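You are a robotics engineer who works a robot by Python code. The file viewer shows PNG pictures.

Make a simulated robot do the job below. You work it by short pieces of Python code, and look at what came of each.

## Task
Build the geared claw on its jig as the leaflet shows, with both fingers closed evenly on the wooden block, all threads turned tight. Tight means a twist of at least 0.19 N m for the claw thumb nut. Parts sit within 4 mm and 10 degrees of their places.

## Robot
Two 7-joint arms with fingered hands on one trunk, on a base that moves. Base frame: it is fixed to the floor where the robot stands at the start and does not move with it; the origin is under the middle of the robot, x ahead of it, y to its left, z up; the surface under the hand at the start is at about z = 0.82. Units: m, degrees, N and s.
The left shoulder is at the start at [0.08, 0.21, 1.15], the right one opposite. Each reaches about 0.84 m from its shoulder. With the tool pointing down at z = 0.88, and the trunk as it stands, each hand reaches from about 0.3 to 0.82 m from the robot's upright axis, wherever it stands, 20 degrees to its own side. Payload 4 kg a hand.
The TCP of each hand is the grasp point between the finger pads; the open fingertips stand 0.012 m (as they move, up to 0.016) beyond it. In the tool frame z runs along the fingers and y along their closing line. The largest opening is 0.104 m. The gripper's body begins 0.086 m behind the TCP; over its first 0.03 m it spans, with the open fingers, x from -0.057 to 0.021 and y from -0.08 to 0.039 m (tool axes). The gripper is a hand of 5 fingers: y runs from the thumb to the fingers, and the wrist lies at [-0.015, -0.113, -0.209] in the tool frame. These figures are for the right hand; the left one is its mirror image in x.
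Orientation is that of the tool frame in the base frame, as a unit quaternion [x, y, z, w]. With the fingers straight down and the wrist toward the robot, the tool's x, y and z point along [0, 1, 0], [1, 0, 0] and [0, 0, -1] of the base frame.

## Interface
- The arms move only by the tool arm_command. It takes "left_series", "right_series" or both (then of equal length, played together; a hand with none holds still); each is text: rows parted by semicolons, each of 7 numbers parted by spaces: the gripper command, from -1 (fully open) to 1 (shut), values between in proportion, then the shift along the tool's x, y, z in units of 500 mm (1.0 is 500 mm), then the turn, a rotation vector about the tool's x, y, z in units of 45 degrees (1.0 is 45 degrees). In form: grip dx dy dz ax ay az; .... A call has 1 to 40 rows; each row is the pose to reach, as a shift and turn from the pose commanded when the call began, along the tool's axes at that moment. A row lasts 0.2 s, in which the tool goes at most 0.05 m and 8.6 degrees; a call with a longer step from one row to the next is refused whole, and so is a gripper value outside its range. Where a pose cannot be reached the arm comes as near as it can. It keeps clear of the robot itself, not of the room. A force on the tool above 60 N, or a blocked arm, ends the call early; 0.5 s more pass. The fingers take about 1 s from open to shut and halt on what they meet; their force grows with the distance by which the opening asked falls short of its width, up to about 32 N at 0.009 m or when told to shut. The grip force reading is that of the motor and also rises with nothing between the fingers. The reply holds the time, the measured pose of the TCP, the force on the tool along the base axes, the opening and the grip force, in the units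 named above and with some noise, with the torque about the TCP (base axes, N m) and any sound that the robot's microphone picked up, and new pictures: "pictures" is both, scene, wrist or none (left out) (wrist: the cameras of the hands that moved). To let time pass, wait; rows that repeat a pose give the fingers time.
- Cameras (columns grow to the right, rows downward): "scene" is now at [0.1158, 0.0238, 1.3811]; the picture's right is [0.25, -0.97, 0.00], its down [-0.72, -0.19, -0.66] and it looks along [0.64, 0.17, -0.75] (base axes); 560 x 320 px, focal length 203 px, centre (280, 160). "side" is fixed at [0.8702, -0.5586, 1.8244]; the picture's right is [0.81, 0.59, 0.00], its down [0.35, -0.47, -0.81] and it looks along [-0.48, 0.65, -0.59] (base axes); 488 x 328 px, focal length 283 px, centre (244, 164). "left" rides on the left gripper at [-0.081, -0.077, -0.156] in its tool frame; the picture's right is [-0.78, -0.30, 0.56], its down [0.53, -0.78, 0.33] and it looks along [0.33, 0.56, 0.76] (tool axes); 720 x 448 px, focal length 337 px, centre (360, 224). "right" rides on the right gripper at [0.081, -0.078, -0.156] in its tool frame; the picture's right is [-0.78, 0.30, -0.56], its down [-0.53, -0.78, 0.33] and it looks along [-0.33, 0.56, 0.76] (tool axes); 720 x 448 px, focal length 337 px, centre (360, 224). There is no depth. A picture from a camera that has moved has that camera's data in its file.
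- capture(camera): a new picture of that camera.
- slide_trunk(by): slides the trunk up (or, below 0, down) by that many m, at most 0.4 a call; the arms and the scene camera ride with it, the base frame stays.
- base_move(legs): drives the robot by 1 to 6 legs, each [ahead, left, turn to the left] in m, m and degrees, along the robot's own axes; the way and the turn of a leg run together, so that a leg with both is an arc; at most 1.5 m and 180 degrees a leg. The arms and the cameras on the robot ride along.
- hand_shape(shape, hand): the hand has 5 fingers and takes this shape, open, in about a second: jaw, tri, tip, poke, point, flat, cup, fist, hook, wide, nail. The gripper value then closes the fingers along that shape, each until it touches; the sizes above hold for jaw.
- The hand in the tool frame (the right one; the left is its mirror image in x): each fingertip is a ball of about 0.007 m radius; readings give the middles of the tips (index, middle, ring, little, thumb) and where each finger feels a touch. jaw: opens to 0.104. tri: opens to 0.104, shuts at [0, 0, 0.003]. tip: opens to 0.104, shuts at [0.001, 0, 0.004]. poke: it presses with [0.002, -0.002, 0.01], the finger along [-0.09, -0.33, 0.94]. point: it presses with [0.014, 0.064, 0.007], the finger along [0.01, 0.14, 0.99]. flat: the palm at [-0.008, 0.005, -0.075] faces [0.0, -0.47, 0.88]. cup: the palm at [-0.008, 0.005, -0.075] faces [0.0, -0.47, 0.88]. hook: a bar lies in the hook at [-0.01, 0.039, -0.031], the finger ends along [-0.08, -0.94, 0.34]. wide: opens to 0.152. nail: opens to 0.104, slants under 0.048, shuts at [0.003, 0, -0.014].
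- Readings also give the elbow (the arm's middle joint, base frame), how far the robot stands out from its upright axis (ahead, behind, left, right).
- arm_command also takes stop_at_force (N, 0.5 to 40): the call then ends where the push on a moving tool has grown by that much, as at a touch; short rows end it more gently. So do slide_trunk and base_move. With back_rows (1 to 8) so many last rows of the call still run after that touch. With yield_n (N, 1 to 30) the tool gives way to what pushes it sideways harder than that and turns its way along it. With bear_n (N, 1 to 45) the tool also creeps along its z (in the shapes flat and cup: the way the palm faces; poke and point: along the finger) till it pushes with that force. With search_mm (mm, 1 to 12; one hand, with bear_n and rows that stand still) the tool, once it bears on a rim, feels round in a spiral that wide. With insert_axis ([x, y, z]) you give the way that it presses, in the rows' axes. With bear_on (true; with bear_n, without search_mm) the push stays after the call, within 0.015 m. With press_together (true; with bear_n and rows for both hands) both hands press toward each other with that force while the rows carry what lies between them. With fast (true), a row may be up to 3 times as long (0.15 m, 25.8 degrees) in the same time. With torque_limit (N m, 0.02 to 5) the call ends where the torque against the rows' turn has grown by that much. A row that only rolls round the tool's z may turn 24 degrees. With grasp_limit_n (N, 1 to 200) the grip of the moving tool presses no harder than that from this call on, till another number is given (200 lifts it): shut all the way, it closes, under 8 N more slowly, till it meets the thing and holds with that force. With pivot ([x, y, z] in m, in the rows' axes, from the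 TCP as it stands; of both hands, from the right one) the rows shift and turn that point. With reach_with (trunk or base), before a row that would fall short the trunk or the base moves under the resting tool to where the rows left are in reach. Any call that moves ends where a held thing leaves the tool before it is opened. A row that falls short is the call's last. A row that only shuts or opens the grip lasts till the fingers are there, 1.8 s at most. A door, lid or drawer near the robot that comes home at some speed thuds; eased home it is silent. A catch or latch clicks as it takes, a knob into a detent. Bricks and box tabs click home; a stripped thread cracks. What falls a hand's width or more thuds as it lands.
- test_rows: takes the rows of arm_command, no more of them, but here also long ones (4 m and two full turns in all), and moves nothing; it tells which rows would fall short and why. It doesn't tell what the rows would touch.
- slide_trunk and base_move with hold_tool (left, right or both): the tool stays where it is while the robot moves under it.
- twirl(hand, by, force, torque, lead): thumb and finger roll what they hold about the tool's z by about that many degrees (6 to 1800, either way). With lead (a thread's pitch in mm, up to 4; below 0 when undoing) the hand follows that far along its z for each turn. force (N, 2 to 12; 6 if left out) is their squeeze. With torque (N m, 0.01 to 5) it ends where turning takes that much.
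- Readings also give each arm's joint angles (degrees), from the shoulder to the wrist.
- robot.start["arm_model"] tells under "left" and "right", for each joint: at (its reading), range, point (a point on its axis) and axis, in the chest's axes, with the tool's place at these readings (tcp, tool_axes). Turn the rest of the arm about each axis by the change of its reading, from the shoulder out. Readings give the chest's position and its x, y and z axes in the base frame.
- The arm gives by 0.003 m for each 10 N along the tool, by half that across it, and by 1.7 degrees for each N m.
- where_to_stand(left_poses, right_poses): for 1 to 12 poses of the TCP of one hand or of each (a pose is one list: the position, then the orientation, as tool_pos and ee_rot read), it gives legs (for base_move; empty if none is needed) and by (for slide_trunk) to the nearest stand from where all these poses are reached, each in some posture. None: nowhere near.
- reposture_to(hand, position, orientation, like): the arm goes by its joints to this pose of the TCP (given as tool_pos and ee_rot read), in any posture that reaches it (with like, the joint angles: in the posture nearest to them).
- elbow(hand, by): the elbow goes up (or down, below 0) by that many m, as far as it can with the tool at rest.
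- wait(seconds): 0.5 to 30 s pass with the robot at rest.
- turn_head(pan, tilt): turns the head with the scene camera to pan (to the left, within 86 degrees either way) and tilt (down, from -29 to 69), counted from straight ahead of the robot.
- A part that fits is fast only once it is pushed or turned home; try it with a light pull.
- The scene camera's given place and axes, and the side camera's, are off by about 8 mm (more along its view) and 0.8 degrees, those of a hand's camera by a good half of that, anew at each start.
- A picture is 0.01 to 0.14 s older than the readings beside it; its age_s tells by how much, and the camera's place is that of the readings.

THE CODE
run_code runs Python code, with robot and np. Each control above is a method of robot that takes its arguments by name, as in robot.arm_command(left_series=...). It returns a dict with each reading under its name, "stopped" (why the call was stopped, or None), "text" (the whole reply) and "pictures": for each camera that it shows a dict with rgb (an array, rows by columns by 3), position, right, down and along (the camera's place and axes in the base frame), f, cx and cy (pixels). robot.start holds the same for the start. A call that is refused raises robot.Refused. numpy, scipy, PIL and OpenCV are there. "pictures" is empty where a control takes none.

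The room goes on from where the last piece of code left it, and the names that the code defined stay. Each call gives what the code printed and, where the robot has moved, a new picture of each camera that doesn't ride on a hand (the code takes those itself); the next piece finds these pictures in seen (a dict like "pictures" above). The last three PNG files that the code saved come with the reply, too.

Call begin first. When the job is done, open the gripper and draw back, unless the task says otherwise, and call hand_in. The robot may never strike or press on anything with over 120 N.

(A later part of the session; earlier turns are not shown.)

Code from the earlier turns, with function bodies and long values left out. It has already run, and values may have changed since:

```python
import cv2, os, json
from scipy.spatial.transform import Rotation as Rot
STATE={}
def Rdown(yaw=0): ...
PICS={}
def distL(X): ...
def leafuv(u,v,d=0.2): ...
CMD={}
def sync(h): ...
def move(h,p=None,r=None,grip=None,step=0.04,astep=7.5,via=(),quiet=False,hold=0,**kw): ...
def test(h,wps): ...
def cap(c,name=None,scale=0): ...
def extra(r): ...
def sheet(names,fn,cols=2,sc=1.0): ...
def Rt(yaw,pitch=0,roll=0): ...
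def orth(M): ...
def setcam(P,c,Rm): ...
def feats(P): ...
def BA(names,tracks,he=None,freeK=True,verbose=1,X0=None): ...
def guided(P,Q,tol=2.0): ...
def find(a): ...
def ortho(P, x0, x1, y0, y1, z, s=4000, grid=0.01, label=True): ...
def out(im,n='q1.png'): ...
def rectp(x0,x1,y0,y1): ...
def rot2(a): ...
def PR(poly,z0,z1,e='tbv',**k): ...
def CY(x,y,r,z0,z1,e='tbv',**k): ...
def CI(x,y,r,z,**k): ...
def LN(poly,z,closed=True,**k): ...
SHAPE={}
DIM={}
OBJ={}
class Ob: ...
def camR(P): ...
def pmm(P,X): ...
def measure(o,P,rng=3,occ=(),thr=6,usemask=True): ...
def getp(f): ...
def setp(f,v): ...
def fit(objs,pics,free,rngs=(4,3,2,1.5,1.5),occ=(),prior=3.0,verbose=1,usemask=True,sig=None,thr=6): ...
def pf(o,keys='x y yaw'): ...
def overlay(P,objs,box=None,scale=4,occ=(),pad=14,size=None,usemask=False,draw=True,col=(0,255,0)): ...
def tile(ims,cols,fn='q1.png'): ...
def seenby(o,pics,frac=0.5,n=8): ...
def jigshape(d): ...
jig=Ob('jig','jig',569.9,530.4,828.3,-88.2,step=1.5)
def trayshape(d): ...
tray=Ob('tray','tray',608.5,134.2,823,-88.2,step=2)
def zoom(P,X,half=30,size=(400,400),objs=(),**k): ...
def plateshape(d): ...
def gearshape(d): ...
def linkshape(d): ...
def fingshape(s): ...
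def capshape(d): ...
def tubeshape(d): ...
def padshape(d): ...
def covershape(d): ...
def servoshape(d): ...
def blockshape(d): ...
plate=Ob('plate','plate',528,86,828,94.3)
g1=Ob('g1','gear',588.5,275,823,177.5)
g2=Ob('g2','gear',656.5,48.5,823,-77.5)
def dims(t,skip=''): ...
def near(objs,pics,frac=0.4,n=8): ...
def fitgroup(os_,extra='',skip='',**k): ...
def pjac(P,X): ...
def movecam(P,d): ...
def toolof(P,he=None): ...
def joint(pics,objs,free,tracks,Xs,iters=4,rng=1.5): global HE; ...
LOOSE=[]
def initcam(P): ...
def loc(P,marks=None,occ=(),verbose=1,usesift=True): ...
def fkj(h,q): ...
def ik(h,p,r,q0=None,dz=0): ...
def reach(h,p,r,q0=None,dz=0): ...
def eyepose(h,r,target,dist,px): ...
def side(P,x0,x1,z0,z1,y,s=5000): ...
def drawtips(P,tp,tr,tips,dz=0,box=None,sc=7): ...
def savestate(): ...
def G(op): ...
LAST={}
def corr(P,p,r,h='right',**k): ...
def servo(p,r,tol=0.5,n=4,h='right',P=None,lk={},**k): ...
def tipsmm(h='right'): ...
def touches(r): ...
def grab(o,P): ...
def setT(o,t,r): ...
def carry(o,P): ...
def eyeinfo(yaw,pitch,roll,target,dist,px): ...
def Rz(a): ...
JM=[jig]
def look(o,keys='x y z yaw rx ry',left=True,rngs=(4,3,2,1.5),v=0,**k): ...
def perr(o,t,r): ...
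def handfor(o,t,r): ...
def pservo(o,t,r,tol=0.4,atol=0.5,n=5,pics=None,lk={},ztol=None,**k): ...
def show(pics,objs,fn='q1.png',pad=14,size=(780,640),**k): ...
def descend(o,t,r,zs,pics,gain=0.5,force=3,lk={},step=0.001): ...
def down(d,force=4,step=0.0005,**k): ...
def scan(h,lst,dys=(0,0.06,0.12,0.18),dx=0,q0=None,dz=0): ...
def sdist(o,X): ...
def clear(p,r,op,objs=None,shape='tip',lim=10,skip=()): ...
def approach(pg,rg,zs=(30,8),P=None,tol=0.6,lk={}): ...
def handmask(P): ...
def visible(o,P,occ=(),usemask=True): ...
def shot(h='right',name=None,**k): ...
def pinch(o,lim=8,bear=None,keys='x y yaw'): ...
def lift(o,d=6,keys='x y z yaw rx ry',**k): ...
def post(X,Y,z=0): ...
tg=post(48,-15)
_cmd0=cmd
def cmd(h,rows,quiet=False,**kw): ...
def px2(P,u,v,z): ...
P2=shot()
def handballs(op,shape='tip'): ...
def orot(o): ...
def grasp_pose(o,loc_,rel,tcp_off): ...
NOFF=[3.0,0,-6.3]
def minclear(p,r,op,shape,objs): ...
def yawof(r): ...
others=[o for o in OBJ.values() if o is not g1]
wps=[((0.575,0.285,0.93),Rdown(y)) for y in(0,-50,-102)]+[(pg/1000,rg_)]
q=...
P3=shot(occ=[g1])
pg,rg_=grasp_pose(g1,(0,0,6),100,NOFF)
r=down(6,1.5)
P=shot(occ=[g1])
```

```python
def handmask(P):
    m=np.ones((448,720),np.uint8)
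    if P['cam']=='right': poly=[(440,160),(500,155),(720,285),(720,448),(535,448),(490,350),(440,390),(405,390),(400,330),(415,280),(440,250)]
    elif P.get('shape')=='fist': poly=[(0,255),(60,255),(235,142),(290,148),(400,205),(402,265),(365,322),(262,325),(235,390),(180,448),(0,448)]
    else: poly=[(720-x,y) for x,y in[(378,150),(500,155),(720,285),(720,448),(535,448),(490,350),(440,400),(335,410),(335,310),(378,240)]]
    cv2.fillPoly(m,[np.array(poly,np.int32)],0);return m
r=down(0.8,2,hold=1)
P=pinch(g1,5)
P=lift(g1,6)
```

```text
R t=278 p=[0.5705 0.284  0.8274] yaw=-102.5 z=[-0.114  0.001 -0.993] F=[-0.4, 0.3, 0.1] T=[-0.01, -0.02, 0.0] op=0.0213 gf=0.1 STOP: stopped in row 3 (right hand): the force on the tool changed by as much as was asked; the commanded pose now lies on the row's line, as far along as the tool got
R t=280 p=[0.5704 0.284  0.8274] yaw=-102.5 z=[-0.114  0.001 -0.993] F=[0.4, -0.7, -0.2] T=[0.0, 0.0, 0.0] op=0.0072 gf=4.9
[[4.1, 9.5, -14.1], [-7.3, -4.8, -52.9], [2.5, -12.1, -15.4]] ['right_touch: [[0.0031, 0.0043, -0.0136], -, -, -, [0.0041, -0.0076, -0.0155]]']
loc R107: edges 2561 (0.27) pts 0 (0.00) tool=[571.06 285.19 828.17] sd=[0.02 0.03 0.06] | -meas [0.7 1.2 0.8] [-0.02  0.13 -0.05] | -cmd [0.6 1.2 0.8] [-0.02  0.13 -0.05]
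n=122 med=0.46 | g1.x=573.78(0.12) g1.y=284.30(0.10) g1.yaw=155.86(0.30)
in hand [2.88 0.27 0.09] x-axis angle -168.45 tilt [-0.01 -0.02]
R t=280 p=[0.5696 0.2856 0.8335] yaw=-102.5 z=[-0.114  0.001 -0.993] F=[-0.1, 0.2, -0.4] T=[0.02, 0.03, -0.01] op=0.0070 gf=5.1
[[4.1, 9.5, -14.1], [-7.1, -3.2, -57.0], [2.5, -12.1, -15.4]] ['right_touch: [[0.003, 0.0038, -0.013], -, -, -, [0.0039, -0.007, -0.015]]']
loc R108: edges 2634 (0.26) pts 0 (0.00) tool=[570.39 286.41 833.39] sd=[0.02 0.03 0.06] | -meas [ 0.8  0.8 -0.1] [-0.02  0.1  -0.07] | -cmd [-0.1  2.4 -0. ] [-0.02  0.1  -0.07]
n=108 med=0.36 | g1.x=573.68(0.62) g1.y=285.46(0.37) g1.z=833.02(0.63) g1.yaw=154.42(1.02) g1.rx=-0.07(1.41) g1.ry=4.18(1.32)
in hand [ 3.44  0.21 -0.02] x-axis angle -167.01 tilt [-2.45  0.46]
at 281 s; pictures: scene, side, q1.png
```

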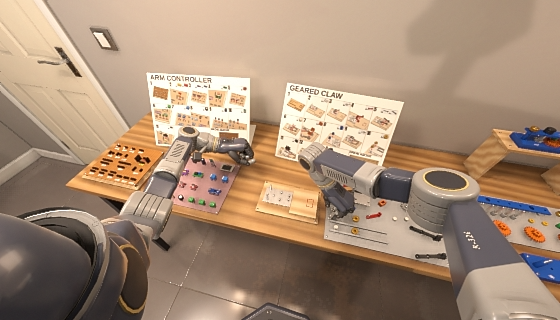

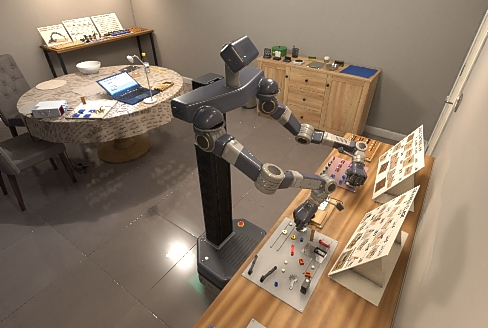

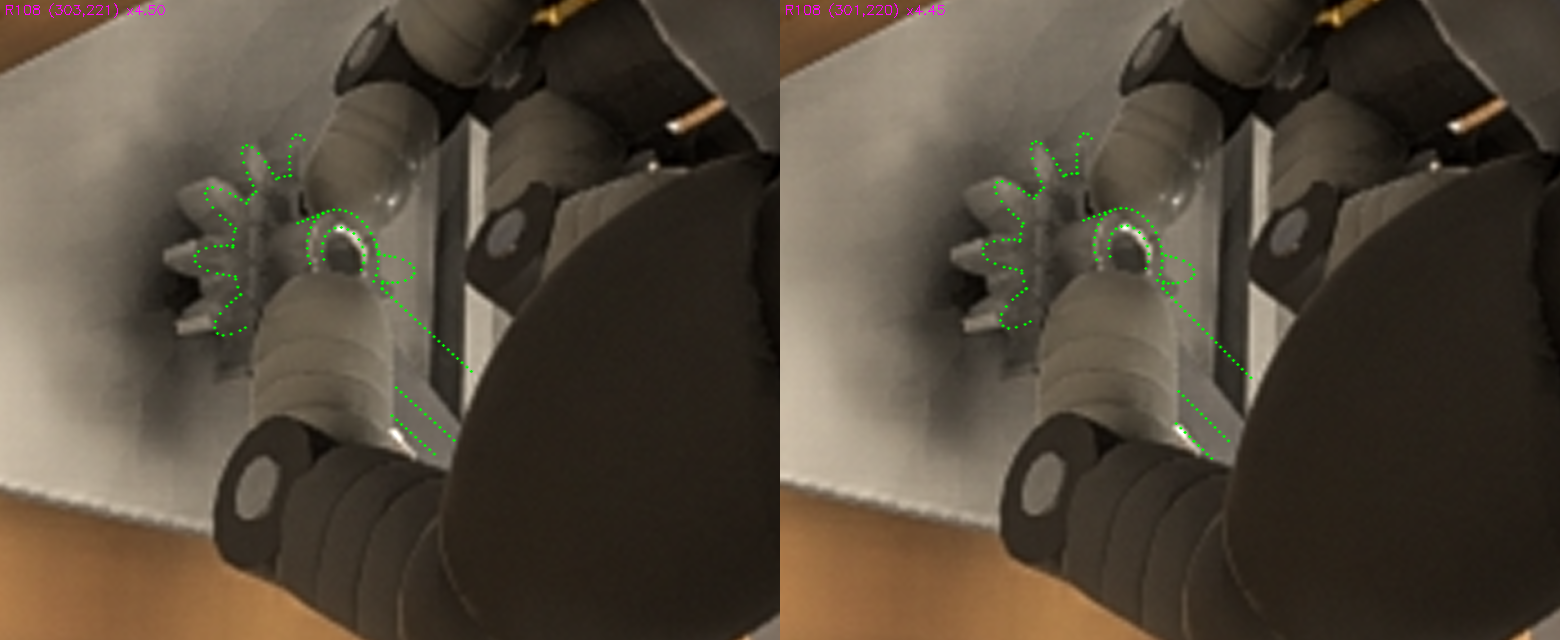

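```python
Q=shot('left',occ=[g1],marks=JM+[tray])
old=dict(g1.v);res=[]
for dy in(-16,-10,-4,4,10,16):
    g1.v.update(old);g1.v['yaw']+=dy
    a=fit([g1],[P,Q],pf(g1,'x y z yaw rx ry'),rngs=(3,2,1.5,1.5),verbose=0,thr=4);print(dy,a,g1);res.append((a[1]/a[0],dict(g1.v)))
g1.v.update(min(res,key=lambda a:a[0])[1])
tile([overlay(P,[g1],size=(780,640),pad=20,usemask=True),overlay(Q,[g1],size=(780,640),pad=20,usemask=True),overlay(P,[g1],size=(780,640),pad=20,draw=False),overlay(Q,[g1],size=(780,640),pad=20,draw=False)],2)
```

```text
loc L109: edges 2807 (0.17) pts 113 (0.43) tool=[655.9 615.9 885.7] sd=[0.04 0.11 0.11] | -meas [ 0.3  1.1 -0.3] [0.02 0.02 0.13] | -cmd [ 1.7 -0.2 -1.9] [ 0.13 -0.07  0.05]
-16 (304, np.float64(0.39923858298555714)) g1 x=573.67 y=285.22 z=832.98 yaw=143.33 rx=-0.46 ry=3.46
-10 (338, np.float64(0.30062141783015217)) g1 x=573.89 y=285.74 z=832.53 yaw=146.83 rx=2.64 ry=0.18
-4 (338, np.float64(0.25021142631822946)) g1 x=575.50 y=286.87 z=833.08 yaw=150.45 rx=2.68 ry=-1.13
4 (288, np.float64(0.5331537391230599)) g1 x=571.81 y=284.22 z=831.75 yaw=157.67 rx=-2.06 ry=6.61
10 (280, np.float64(0.5384065500193195)) g1 x=573.60 y=285.92 z=832.76 yaw=166.28 rx=0.41 ry=4.55
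16 (254, np.float64(0.5753663423443713)) g1 x=574.60 y=285.52 z=833.40 yaw=170.66 rx=-1.65 ry=2.48
at 281 s; pictures: q1.png
```

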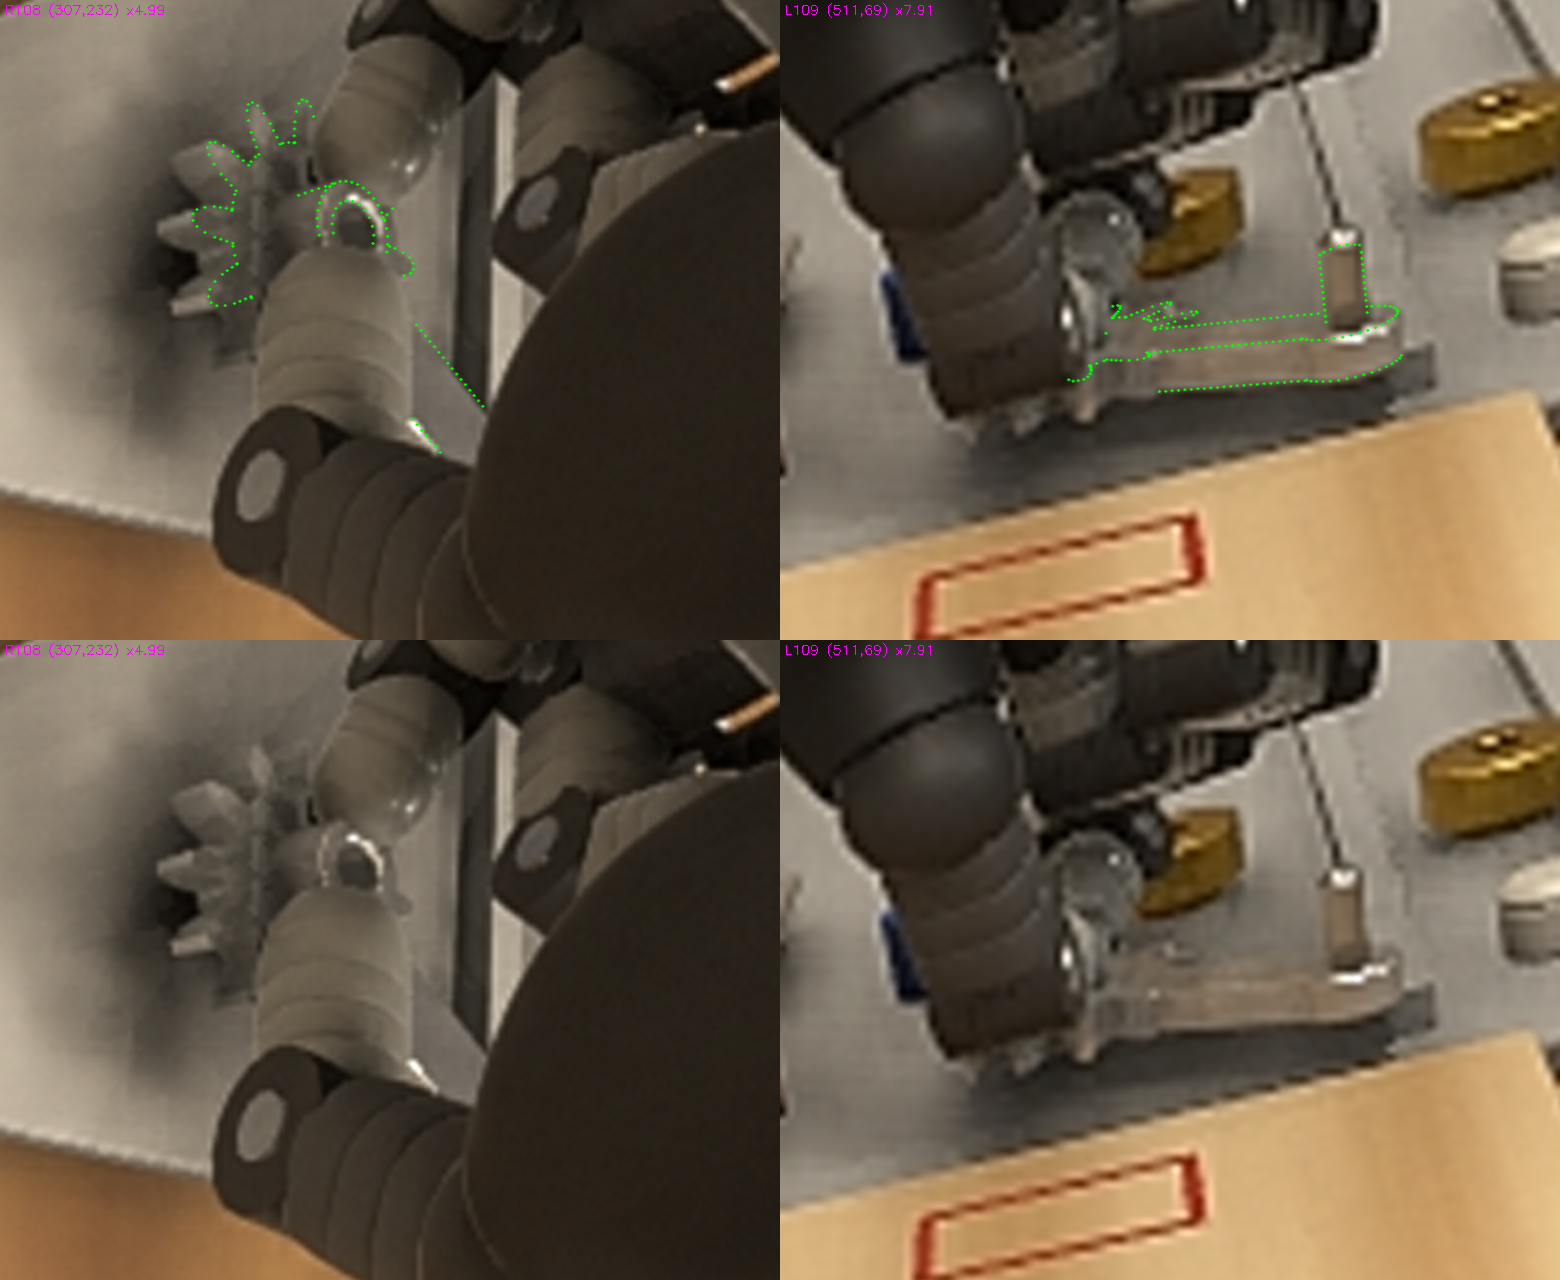

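```python
def look2(o,keys='x y z yaw rx ry',marks=None,thr=4,**k):
    P=shot(occ=[o],verbose=0,marks=marks);carry(o,P);Q=shot('left',occ=[o],marks=JM+[tray],verbose=0)
    fit([o],[P,Q],pf(o,keys),rngs=(4,3,2,1.5,1.5),thr=thr,**k);grab(o,P);return P,Q
grab(g1,P)
r=move('right',grip=1,hold=3,grasp_limit_n=12);print(tipsmm(),touches(r))
P,Q=look2(g1)
r=move('right',CMD['right'][0]+[0,0,0.005],step=0.002,hold=2);print(tipsmm(),touches(r))
P,Q=look2(g1);show([P,Q],[g1],pad=20,usemask=True)
```

```text
in hand [ 4.89 -1.56 -0.29] x-axis angle -162.92 tilt [-7.01  4.29]
R t=281 p=[0.5696 0.2855 0.8334] yaw=-102.5 z=[-0.114  0.001 -0.993] F=[-0.9, 0.3, -0.2] T=[-0.02, -0.01, -0.01] op=0.0049 gf=11.9
[[3.9, 10.0, -12.6], [-7.7, -2.7, -57.3], [2.3, -13.4, -14.9]] ['right_touch: [[0.0018, 0.0037, -0.0103], -, -, -, [0.0033, -0.0068, -0.0119]]']
n=327 med=0.27 | g1.x=575.39(0.23) g1.y=287.68(0.14) g1.z=832.62(0.19) g1.yaw=151.66(0.43) g1.rx=4.54(0.54) g1.ry=-1.62(0.50)
in hand [ 4.61 -2.35  0.13] x-axis angle -164.17 tilt [-7.07  6.21]
R t=283 p=[0.5702 0.2852 0.8381] yaw=-102.5 z=[-0.114  0.001 -0.993] F=[0.7, -0.7, -0.8] T=[-0.01, 0.0, -0.02] op=0.0049 gf=11.9
[[3.9, 10.0, -12.6], [-7.7, -2.7, -57.3], [2.3, -13.4, -14.9]] ['right_touch: [[0.0018, 0.004, -0.0108], -, -, -, [0.0028, -0.0076, -0.0126]]']
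n=336 med=0.35 | g1.x=575.57(0.21) g1.y=287.05(0.14) g1.z=838.55(0.19) g1.yaw=152.18(0.44) g1.rx=4.13(0.55) g1.ry=-2.14(0.46)
in hand [ 5.16 -2.77 -0.66] x-axis angle -164.66 tilt [-7.62  5.93]
at 283 s; pictures: scene, side, q1.png
```

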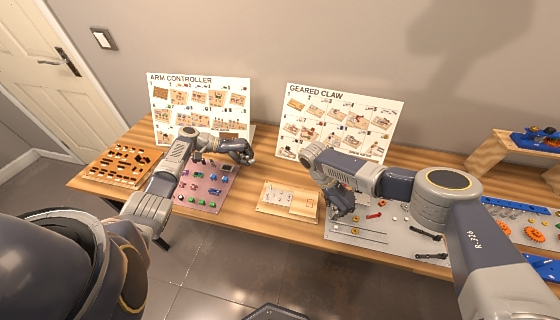

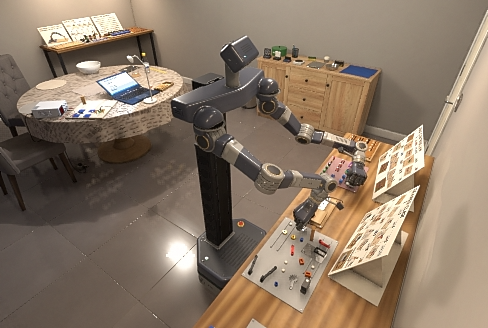

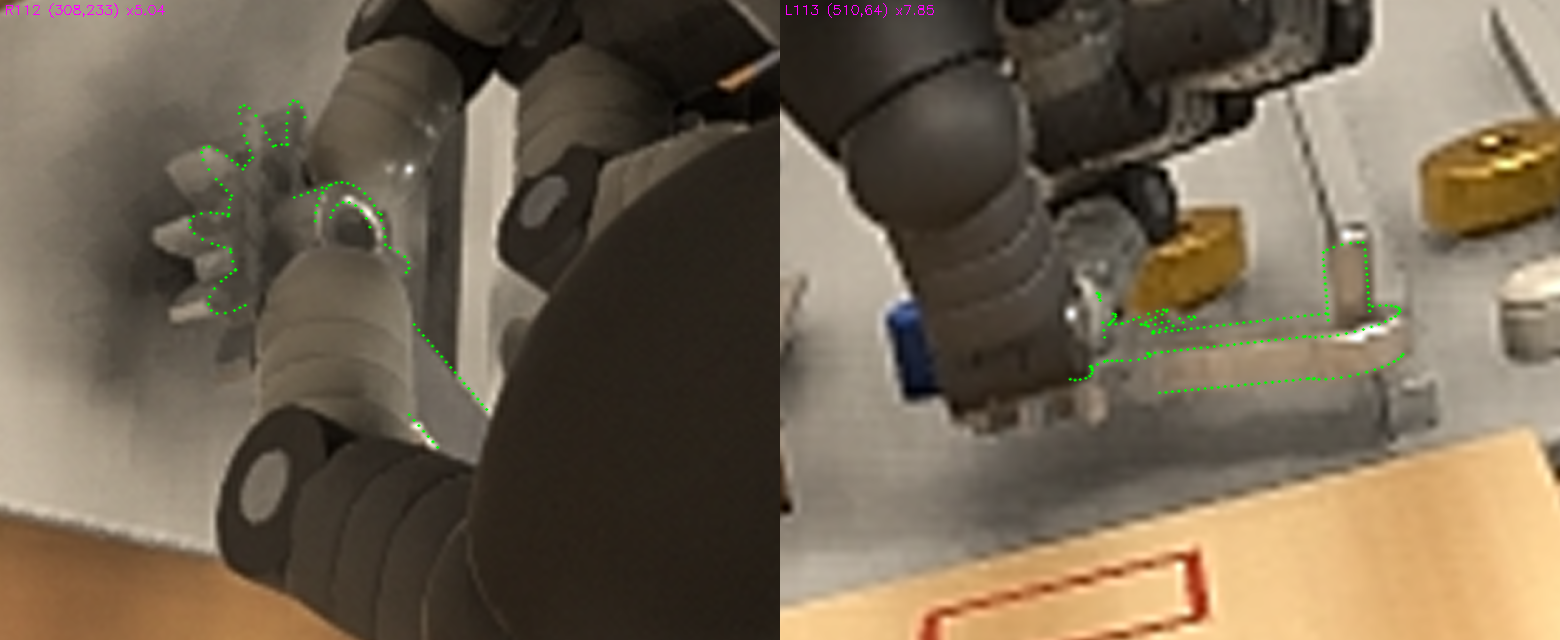

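```python
cp,cr=CMD['right']
move('right',(0.565,0.31,0.853),step=0.008,quiet=True)
P,Q=look2(g1)
move('right',(0.565,0.40,0.856),step=0.012,quiet=True)
rg1=Rz(plate.v['yaw']-42)
hp_,hr_=handfor(g1,np.array([565,405,856.]),rg1);print(yawof(hr_),hr_.apply([0,0,1]))
r=move('right',hp_/1000,hr_,astep=5,hold=1);print(touches(r),STATE['right_joint angles'])
pics=look(g1,v=1,thr=4);grab(g1,pics[0]);show(pics,[g1],pad=20,usemask=True)
```

```text
n=338 med=0.25 | g1.x=570.17(0.19) g1.y=312.05(0.11) g1.z=853.33(0.17) g1.yaw=151.17(0.35) g1.rx=4.23(0.45) g1.ry=-1.48(0.38)
in hand [ 4.53 -2.52 -0.01] x-axis angle -163.65 tilt [-6.98  5.89]
-24.245039340452887 [ 0.0427 -0.1536 -0.9872]
R t=290 p=[0.5658 0.4003 0.8565] yaw=-24.1 z=[ 0.043 -0.155 -0.987] F=[-0.5, 0.2, -0.4] T=[0.02, 0.01, 0.01] op=0.0053 gf=11.8
['right_touch: [[0.0023, 0.0041, -0.0099], -, -, -, [0.0032, -0.0063, -0.0124]]'] [-12.1, 82.7, -119.9, 75.4, 53.8, -86.4, 122.5]
loc R116: edges 1573 (0.21) pts 269 (0.26) tool=[565.49 401.09 857.73] sd=[0.02 0.02 0.05] | -meas [-0.3  0.8  1.2] [-0.01 -0.07 -0.01] | -cmd [0.1 1.2 0.9] [-0.1  -0.06  0.09]
loc L117: edges 1274 (0.18) pts 117 (0.40) tool=[655.93 615.8  885.73] sd=[0.06 0.11 0.14] | -meas [ 0.3  1.1 -0.2] [0.02 0.   0.09] | -cmd [ 1.7 -0.3 -1.9] [ 0.14 -0.09  0.02]
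n=251 med=0.25 | g1.x=565.21(0.14) g1.y=406.41(0.25) g1.z=857.00(0.20) g1.yaw=-131.26(0.40) g1.rx=-0.82(0.43) g1.ry=-1.53(0.64)
in hand [ 4.77 -2.49 -0.13] x-axis angle -162.87 tilt [-6.94  4.26]
at 290 s; pictures: scene, side, q1.png
```

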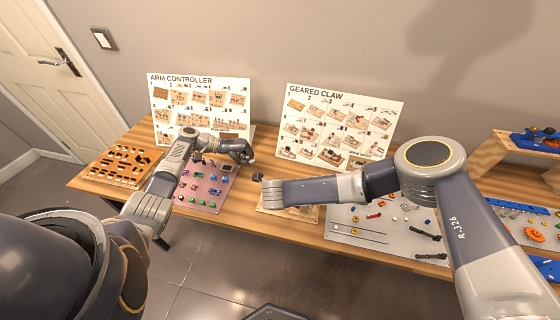

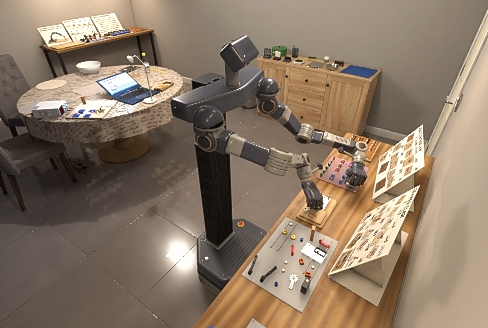

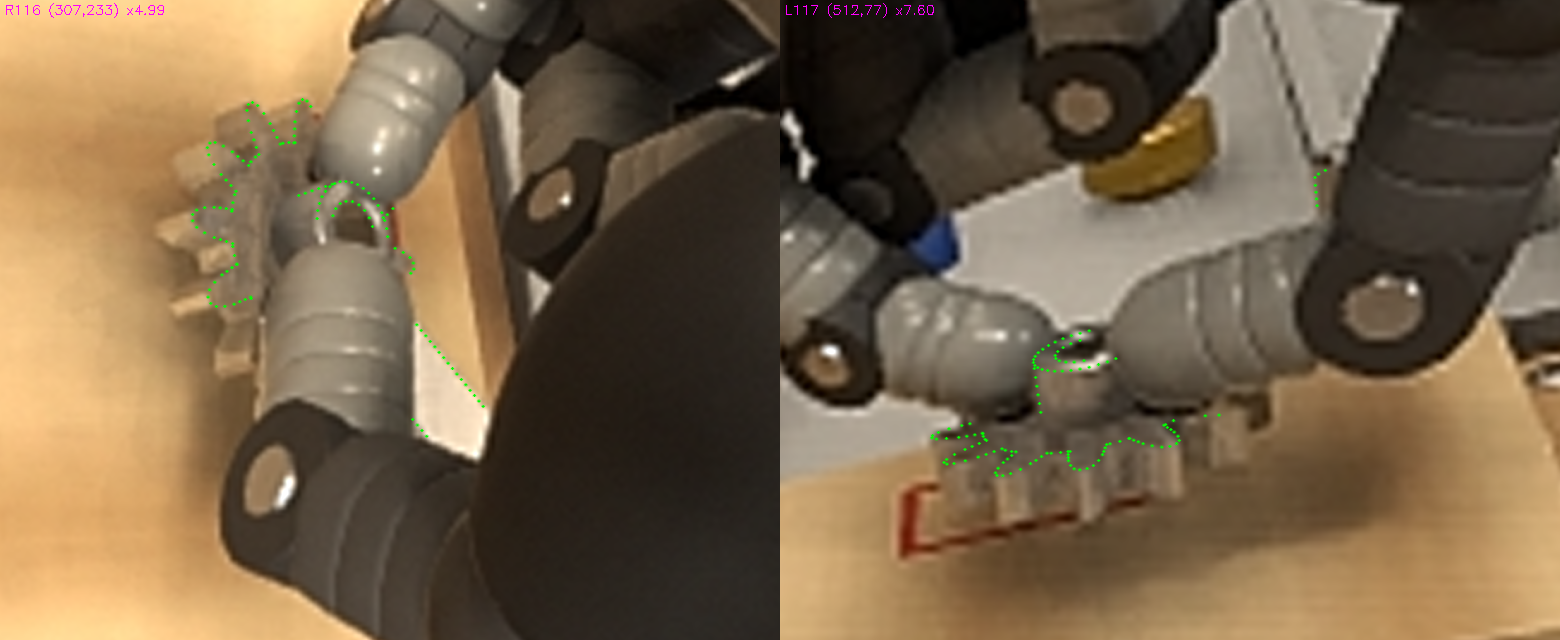

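```python
def gearshape(d):
    t=d['t'];S=[CY(0,0,d['hr'],t,d['hh']),CI(0,0,d['ir'],d['hh']),PR(rectp(8,d['L'],-d['w'],d['w']),0,t,'tb',skip=(1,3),flush=True),CY(d['L'],0,d['er'],0,t,'tb',flush=True),CY(d['L'],0,d['pr'],t,d['ph'],'bvT'),CY(0,0,d['rr'],0,t,'t',flush=True)]
    for i in range(12):
        R_=rot2(d['ph0']+30*i).T
        q=np.array([[d['rr']-1,-d['w0']],[d['rm'],-d['w1']],[d['ro'],-d['w2']],[d['ro'],d['w2']],[d['rm'],d['w1']],[d['rr']-1,d['w0']]])@R_
        S.append(PR(q,0,t,'tb',skip=(5,),flush=True))
        if i: S.append(PR(np.array([[d['rm'],-d['w1']+.1],[d['ro'],-d['w2']],[d['ro'],d['w2']],[d['rm'],d['w1']-.1]])@R_,0,t,'v',skip=(0,3)))
    return S
SHAPE['gear']=gearshape;g1.n={};g2.n={};DIM['gear']['ph']=17.5;DIM['link']['ph']=17.5
def virt(Q,Pthen,Pnow):
    """picture Q, taken with the hand as in Pthen, moved along with the hand to Pnow"""
    d=Pnow['vr']*Pthen['vr'].inv();V=dict(Q);setcam(V,Pnow['vp']+d.apply(Q['position']-Pthen['vp']),d.as_matrix()@camR(Q));V['rh']=(Pnow['vp'],Pnow['vr'],*Pnow['rh'][2:]);return V
def fuse(o,pairs,keys='x y z yaw rx ry',rngs=(2,1.5,1.5),thr=4):
    Pn=pairs[-1][0];L=[]
    for pr in pairs: L+=[virt(Q,pr[0],Pn) for Q in pr]
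    fit([o],L,pf(o,keys),rngs=rngs,thr=thr);grab(o,Pn);return L
L_=fuse(g1,[(PICS['R112'],PICS['L113']),(PICS['R114'],PICS['L115']),tuple(pics)])
hp_,hr_=handfor(g1,tg,rg1);print(yawof(hr_));clear(hp_,hr_,7,shape='nail',objs=[jig,plate])
for th in(-45,-48): hp_,hr_=handfor(g1,tg,Rz(plate.v['yaw']+th));clear(hp_,hr_,7,shape='nail',objs=[jig,plate])
show(L_[-3:],[g1],size=(520,500),usemask=True)
```

```text
n=1151 med=0.29 | g1.x=565.15(0.05) g1.y=405.99(0.09) g1.z=856.80(0.07) g1.yaw=-131.09(0.19) g1.rx=-0.87(0.21) g1.ry=-0.39(0.25)
in hand [ 4.39 -2.4   0.13] x-axis angle -163.14 tilt [-6.42  5.28]
-23.738846700799268
clear [556.9 477.4 842.3] op 7 | jig:thumb 9.9, plate:thumb 0.4
clear [556.7 477.4 842.3] op 7 | jig:thumb 9.9, plate:thumb 0.4
clear [556.4 477.4 842.3] op 7 | jig:thumb 9.9, plate:thumb 0.4
at 290 s; pictures: q1.png
```

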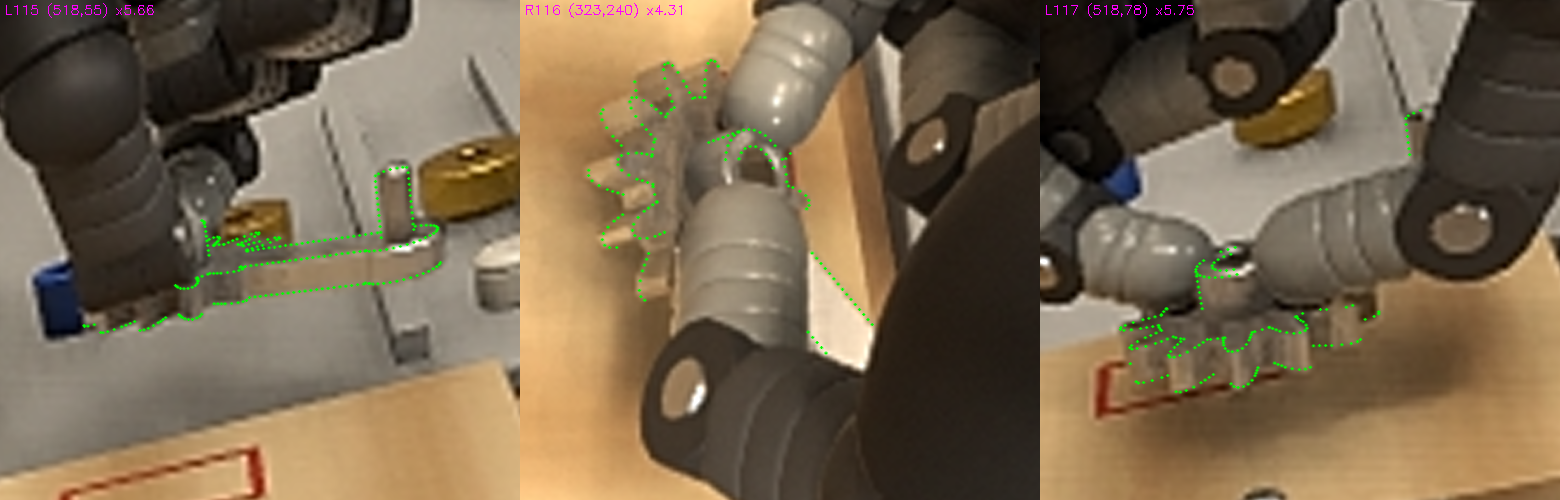

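```python
LK=dict(thr=4,sig=dict(rx=0.5,ry=0.5,yaw=1.0,x=0.5,y=0.5,z=0.5),rngs=(3,2,1.5))
def pservo(o,t,r,tol=0.4,atol=0.7,n=5,pics=None,lk={},ztol=None,**k):
    t=np.array(t,float)
    if pics is None: pics=look(o,**lk)
    for i in range(n+1):
        e,a=perr(o,t,r);print('  err',np.round(e,2),np.round(a,2),'F',STATE['right_force'],'fit',LAST['fit'] and (LAST['fit'][0],round(float(LAST['fit'][1]),2)))
        if i==n or (np.abs(e[:2]).max()<tol and abs(e[2])<(ztol or 2.5*tol) and np.abs(a).max()<atol): break
        gn=1 if np.abs(e).max()>2 else 0.65
        ga=1 if np.abs(a).max()>2 else 0.65
        res=corr(pics[0],*handfor(o,t+(1-gn)*e,Rot.from_rotvec(np.radians(a)*(1-ga))*r),**k);pics=look(o,**lk)
        if res.get('stopped'): break
    return pics
pics=pservo(g1,tg+[0,0,17],rg1,tol=1,pics=pics,lk=LK,step=0.012,n=2)
pics=pservo(g1,tg+[0,0,13],rg1,tol=0.35,pics=pics,lk=LK,step=0.003)
print(g1.held[0]);show(pics,[g1,plate],pad=-15,usemask=True)
```

```text
err [  8.63 -76.34  -1.69] [-0.86 -0.39 -0.47] F [-0.5, 0.2, -0.4] fit (251, 0.25)
  err [ 1.03 -1.48 -0.  ] [-0.09 -0.36 -0.39] F [0.1, -0.2, -0.4] fit (332, 0.24)
  err [-0.23  1.04  0.34] [ 0.09 -0.75 -0.1 ] F [-0.4, -0.5, -0.4] fit (345, 0.28)
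  err [-0.23  1.04  4.34] [ 0.09 -0.75 -0.1 ] F [-0.4, -0.5, -0.4] fit (345, 0.28)
  err [0.46 0.3  0.04] [-0.21 -0.32 -0.3 ] F [0.4, 0.1, -0.3] fit (336, 0.21)
  err [-0.3  -0.27  0.22] [-0.34 -0.31 -0.2 ] F [-0.9, 0.0, -0.5] fit (336, 0.23)
[ 4.7733 -2.3118  0.0125]
at 294 s; pictures: scene, side, q1.png
```

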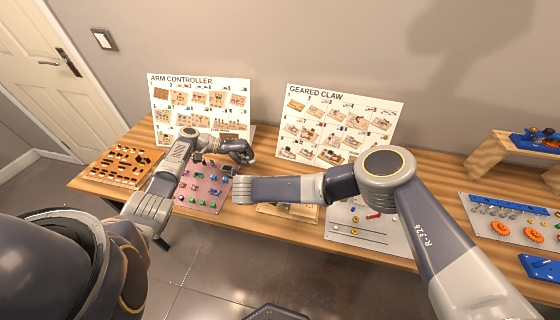

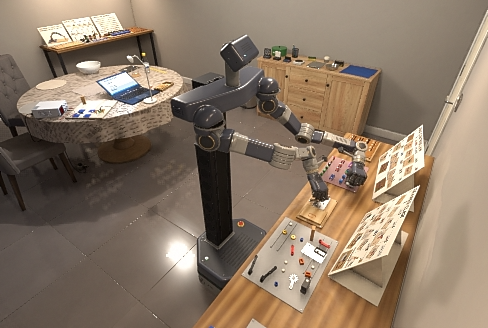

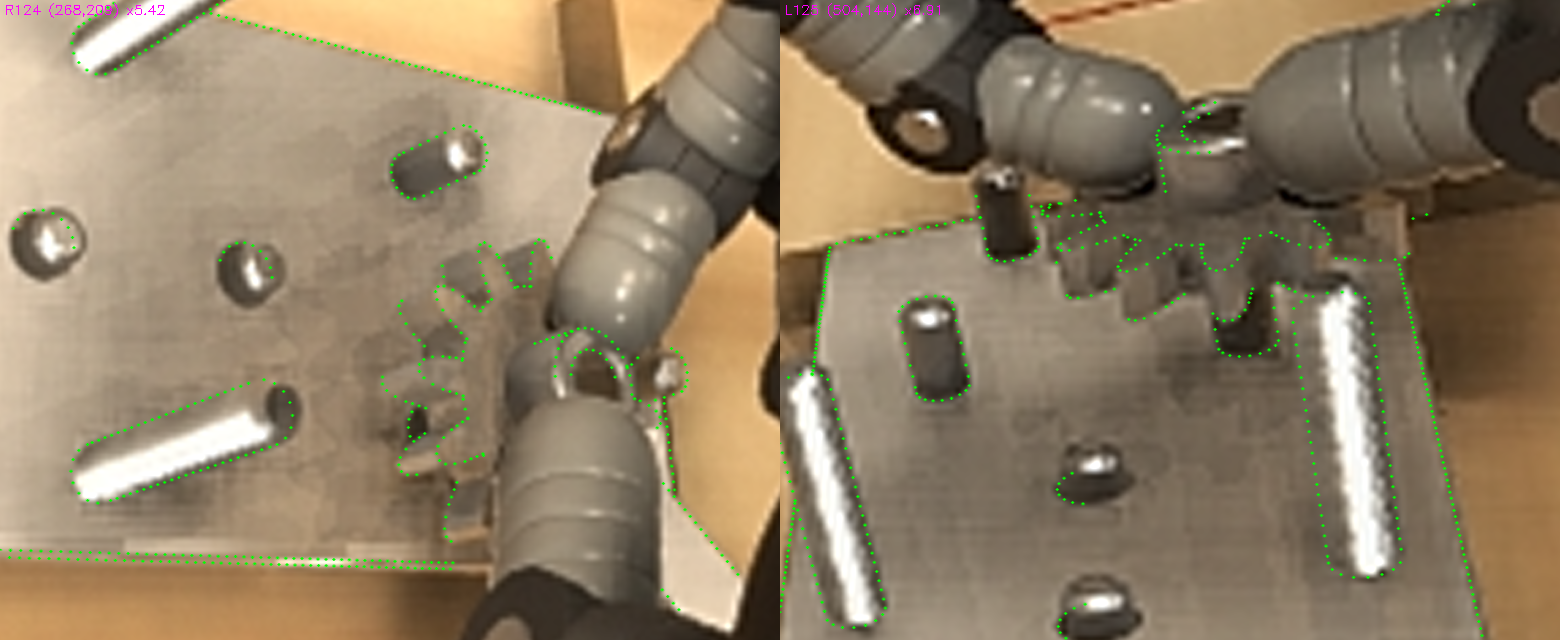

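```python
pics=descend(g1,tg,rg1,(11,9,6.5,4,1.5),pics,lk=LK)
print(g1.held[0]);show(pics,[g1],pad=25,usemask=True)
```

```text
z 11 err [ 0.11  0.37 10.78] [ 0.03 -0.24  0.29] F [-0.3, 0.5, -1.0] T [-0.01, 0.0, -0.01] []
  z 9 err [-0.32 -0.1   9.  ] [ 0.34  0.23 -0.28] F [0.5, 0.6, 0.3] T [-0.04, 0.0, 0.0] []
  z 6.5 err [-0.47 -0.41  6.15] [ 0.87  0.01 -0.79] F [-0.7, 0.5, -0.4] T [-0.02, -0.02, 0.01] []
  z 4 err [ 0.22 -0.74  4.83] [ 0.46 -0.01 -0.78] F [-0.4, 0.9, -0.1] T [0.01, 0.0, 0.02] []
  z 1.5 err [-0.13  0.21  1.09] [ 0.2   0.1  -0.12] F [0.5, -0.7, -0.1] T [-0.03, -0.01, 0.01] []
[ 4.9368 -2.2728  0.0297]
at 299 s; pictures: scene, side, q1.png
```

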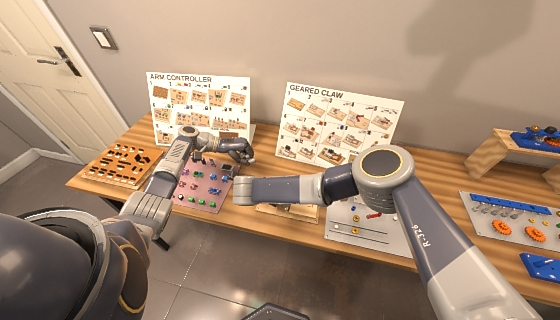

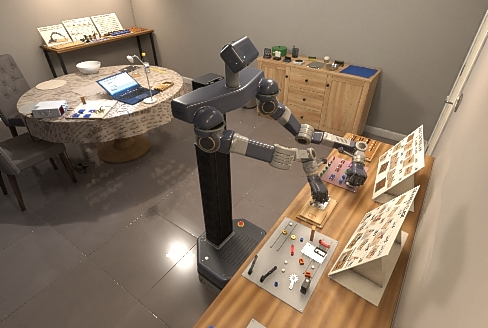

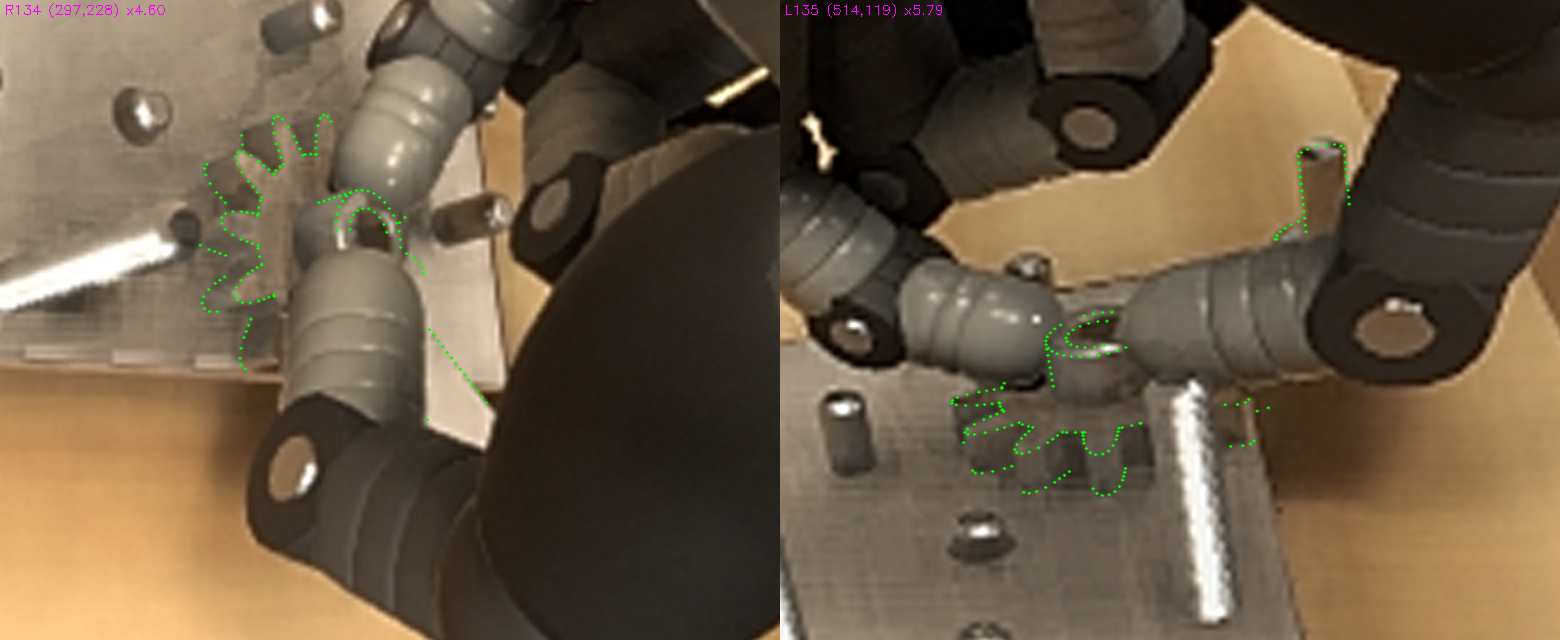

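```python
def release(o,op,t,r,up=35,keys='x y z yaw rx ry',step=0.004):
    move('right',grip=G(op),hold=3,quiet=True)
    move('right',CMD['right'][0]+[0,0,0.008],step=0.002,quiet=True)
    move('right',CMD['right'][0]+[0,0,(up-8)/1000],step=0.01,hold=1)
    P=shot(occ=[o],marks=JM+[tray],verbose=0);Q=shot('left',marks=JM,occ=[o],verbose=0)
    fit([o],[P,Q],pf(o,keys),occ=JM,thr=4);print('final err',np.round(perr(o,t,r),2))
    show([P,Q],[o],pad=30,usemask=True);return [P,Q]
r=down(4,4);pics=look(g1,**LK);print(perr(g1,tg,rg1),touches(r))
pics=release(g1,17,tg,rg1,45)
```

```text
R t=301 p=[0.5569 0.4764 0.8414] yaw=-22.6 z=[ 0.016 -0.147 -0.989] F=[-0.9, -0.4, 0.4] T=[0.01, 0.02, 0.0] op=0.0055 gf=12.3 STOP: stopped in row 7 (right hand): the force on the tool changed by as much as was asked; the commanded pose now lies on the row's line, as far along as the tool got
(array([0.2227, 0.3599, 0.248 ]), array([0.3983, 0.0839, 0.075 ])) ['right_touch: [[0.0021, 0.0038, -0.0105], -, -, -, [0.0025, -0.0068, -0.0122]]']
R t=305 p=[0.5564 0.4762 0.8864] yaw=-22.7 z=[ 0.017 -0.152 -0.988] F=[0.9, 0.1, 0.6] T=[0.01, 0.0, -0.01] op=0.0172 gf=0.0
n=687 med=0.18 | g1.x=556.81(0.05) g1.y=482.43(0.13) g1.z=841.84(0.11) g1.yaw=-129.24(0.15) g1.rx=0.07(0.23) g1.ry=-0.02(0.28)
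final err [[ 0.28  0.1   0.34]
 [ 0.07 -0.02  1.38]]
at 305 s; pictures: scene, side, q1.png
```

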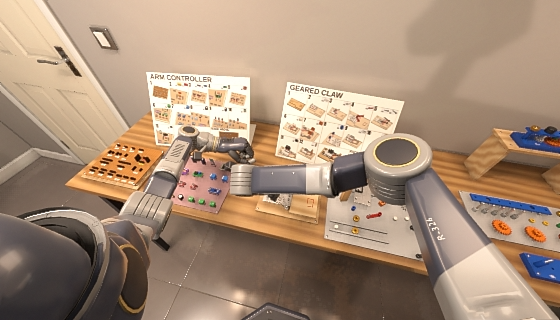

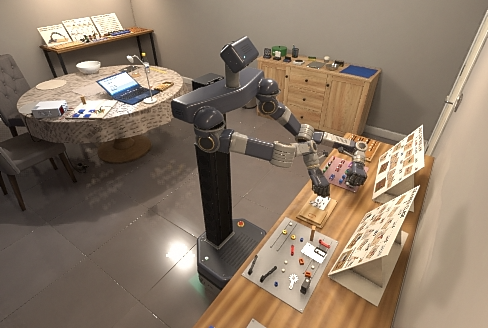

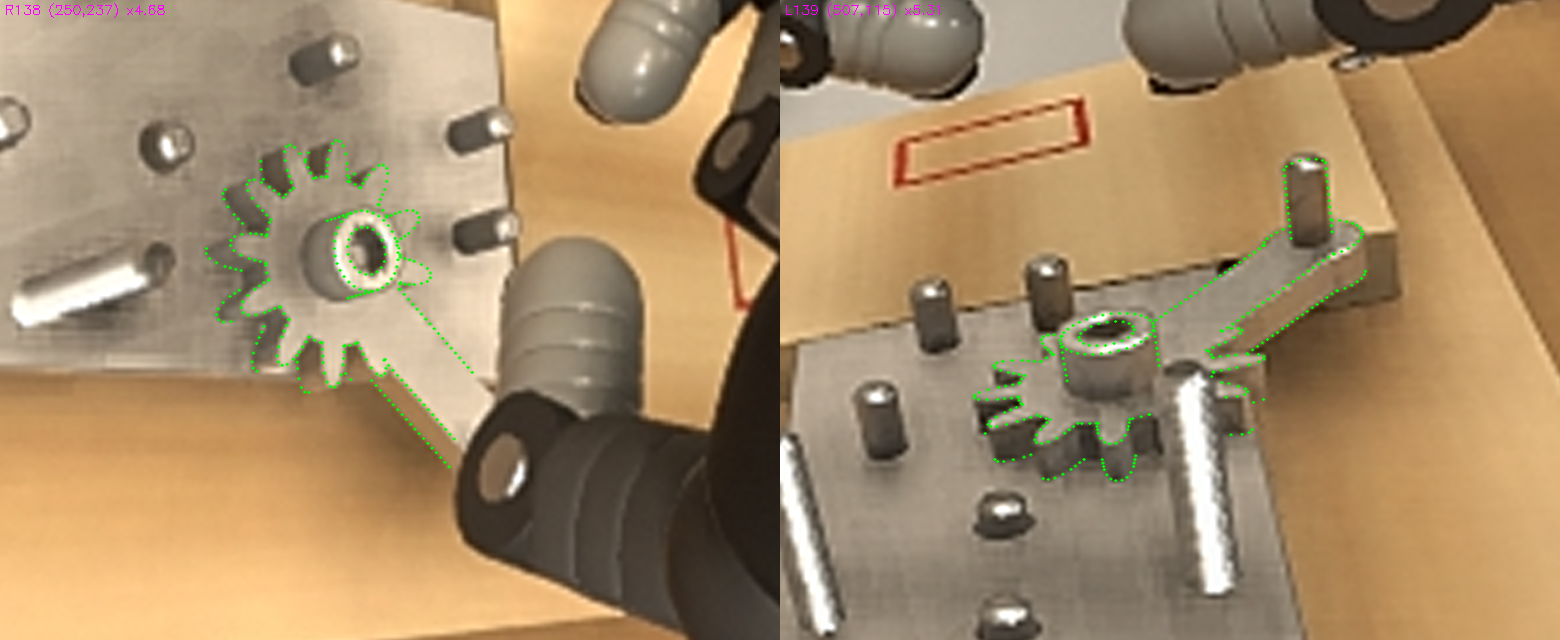

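```python
def cmd(h,rows,quiet=False,**kw):
    r=_cmd0(h,rows,quiet,**kw)
    std=('clock','left_','right_','trunk travel','robot x','stands out','chest','head pan','right joints allow','left joints allow','stopped in row')
    for l in r['text'].split('\n'):
        if l and not l.startswith(std): print('  >>',l)
    if r.get('stopped') and 'left the tool' in r['stopped']: raise RuntimeError('lost the part')
    return r
g1.v.update(rx=0,ry=0);JM.append(g1);LOOSE.append(g1);savestate()
TH=-((g1.v['yaw']-plate.v['yaw']+180)%360-180);print(TH)
def scanrel(o,loc_,off,shape,op0,op1,tT,rT,rels=range(-170,180,10),th=1.5):
    others=[q for q in OBJ.values() if q is not o]
    for rel in rels:
        p_,r_=grasp_pose(o,loc_,rel,off);a=minclear(p_,r_,op0,shape,[q for q in others if q is not tray]);y0=yawof(r_)
        old=dict(o.v);setT(o,tT,rT);p2,r2=grasp_pose(o,loc_,rel,off);b=min(minclear(p2,r2,op,shape,JM) for op in op1)
        own=minclear(p2,r2,op0+8,shape,[o]);o.v.update(old)
        if a[0]>th and b[0]>-1: print('rel %4d pick yaw %4.0f %.1f %s | place yaw %4.0f %.1f %s | own %.1f'%(rel,y0,*a,yawof(r2),*b,own[0]))
tg2=post(48,15);rg2=Rz(plate.v['yaw']+TH)
scanrel(g2,(0,0,6),[3.2,-0.5,-6.0],'nail',20,(11,17),tg2,rg2,range(-175,180,5))
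```

```text
40.62230930359158
rel -165 pick yaw  118 5.1 servo:little | place yaw  147 0.6 g1:index | own 0.2
rel -160 pick yaw  123 8.9 servo:little | place yaw  152 0.5 g1:index | own 0.7
rel -155 pick yaw  128 8.1 servo:thumb | place yaw  157 -0.5 g1:index | own 1.4
rel  -35 pick yaw -112 6.5 d2:thumb | place yaw  -83 -0.8 plate:thumb | own 1.4
rel  -30 pick yaw -107 9.0 d2:thumb | place yaw  -78 2.5 plate:thumb | own 1.1
rel  -25 pick yaw -102 11.6 d2:thumb | place yaw  -73 3.1 plate:thumb | own 1.1
rel  -20 pick yaw  -97 14.5 d2:thumb | place yaw  -68 3.1 plate:thumb | own 0.8
rel  -15 pick yaw  -92 17.5 d2:thumb | place yaw  -63 3.1 plate:thumb | own 0.2
rel  -10 pick yaw  -87 20.6 d2:thumb | place yaw  -58 3.1 plate:thumb | own -1.8
rel   -5 pick yaw  -82 22.6 d1:thumb | place yaw  -53 2.9 g1:thumb | own -5.0
rel    0 pick yaw  -77 23.2 d1:thumb | place yaw  -48 2.1 g1:thumb | own -7.6
rel    5 pick yaw  -72 21.3 servo:index | place yaw  -43 1.4 g1:thumb | own -6.6
rel   10 pick yaw  -67 17.2 servo:index | place yaw  -38 0.9 g1:thumb | own -3.4
rel   15 pick yaw  -62 13.0 servo:index | place yaw  -33 0.7 g1:thumb | own -0.0
rel   20 pick yaw  -57 8.9 servo:index | place yaw  -28 0.5 g1:thumb | own 0.1
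rel   25 pick yaw  -52 4.9 servo:index | place yaw  -23 -0.7 g1:thumb | own 0.7
at 305 s; pictures: none, as the robot has not moved
```

```python
NOFF=[3.2,-0.5,-6.0]
pg,rg_=grasp_pose(g2,(0,0,6),-25,NOFF)
scan('right',[(pg,rg_,'pick'),(pg+[0,0,80],rg_,'above'),(tg2,Rdown(-73),'place'),(tg2+[0,0,30],Rdown(-73),'above')],dys=(0,0.05,0.1,0.15),q0=STATE['right_joint angles'])
print(test('right',[((0.58,0.40,0.93),Rdown(-30)),((0.58,0.40,0.93),Rdown(-73)),(tg2/1000,Rdown(-73))]))
```

```text
pick  |  18 [ 24 -90 128] |  20 [ 30 -86 122] |  23 [ 33 -79 114] |  27 [ 35 -73 107]
above  |  16 [  27 -104  132] |  17 [  33 -102  126] |  19 [ 37 -97 119] |  21 [ 41 -91 111]
place  |   7 [-44 -70 129] |  14 [-27 -94 138] |  15 [ -16 -102  142] |  15 [  -5 -105  144]
above  |  13 [-40 -83 131] |  13 [ -25 -101  140] |  14 [ -15 -106  144] |  15 [  -5 -109  145]
every row is in reach
right fingertips at the last pose, as now bent (base frame): [[0.594, 0.469, 0.856], [0.577, 0.485, 0.889], [0.56, 0.483, 0.897], [0.548, 0.481, 0.904], [0.584, 0.5, 0.857]]
at 305 s; pictures: scene, side
```

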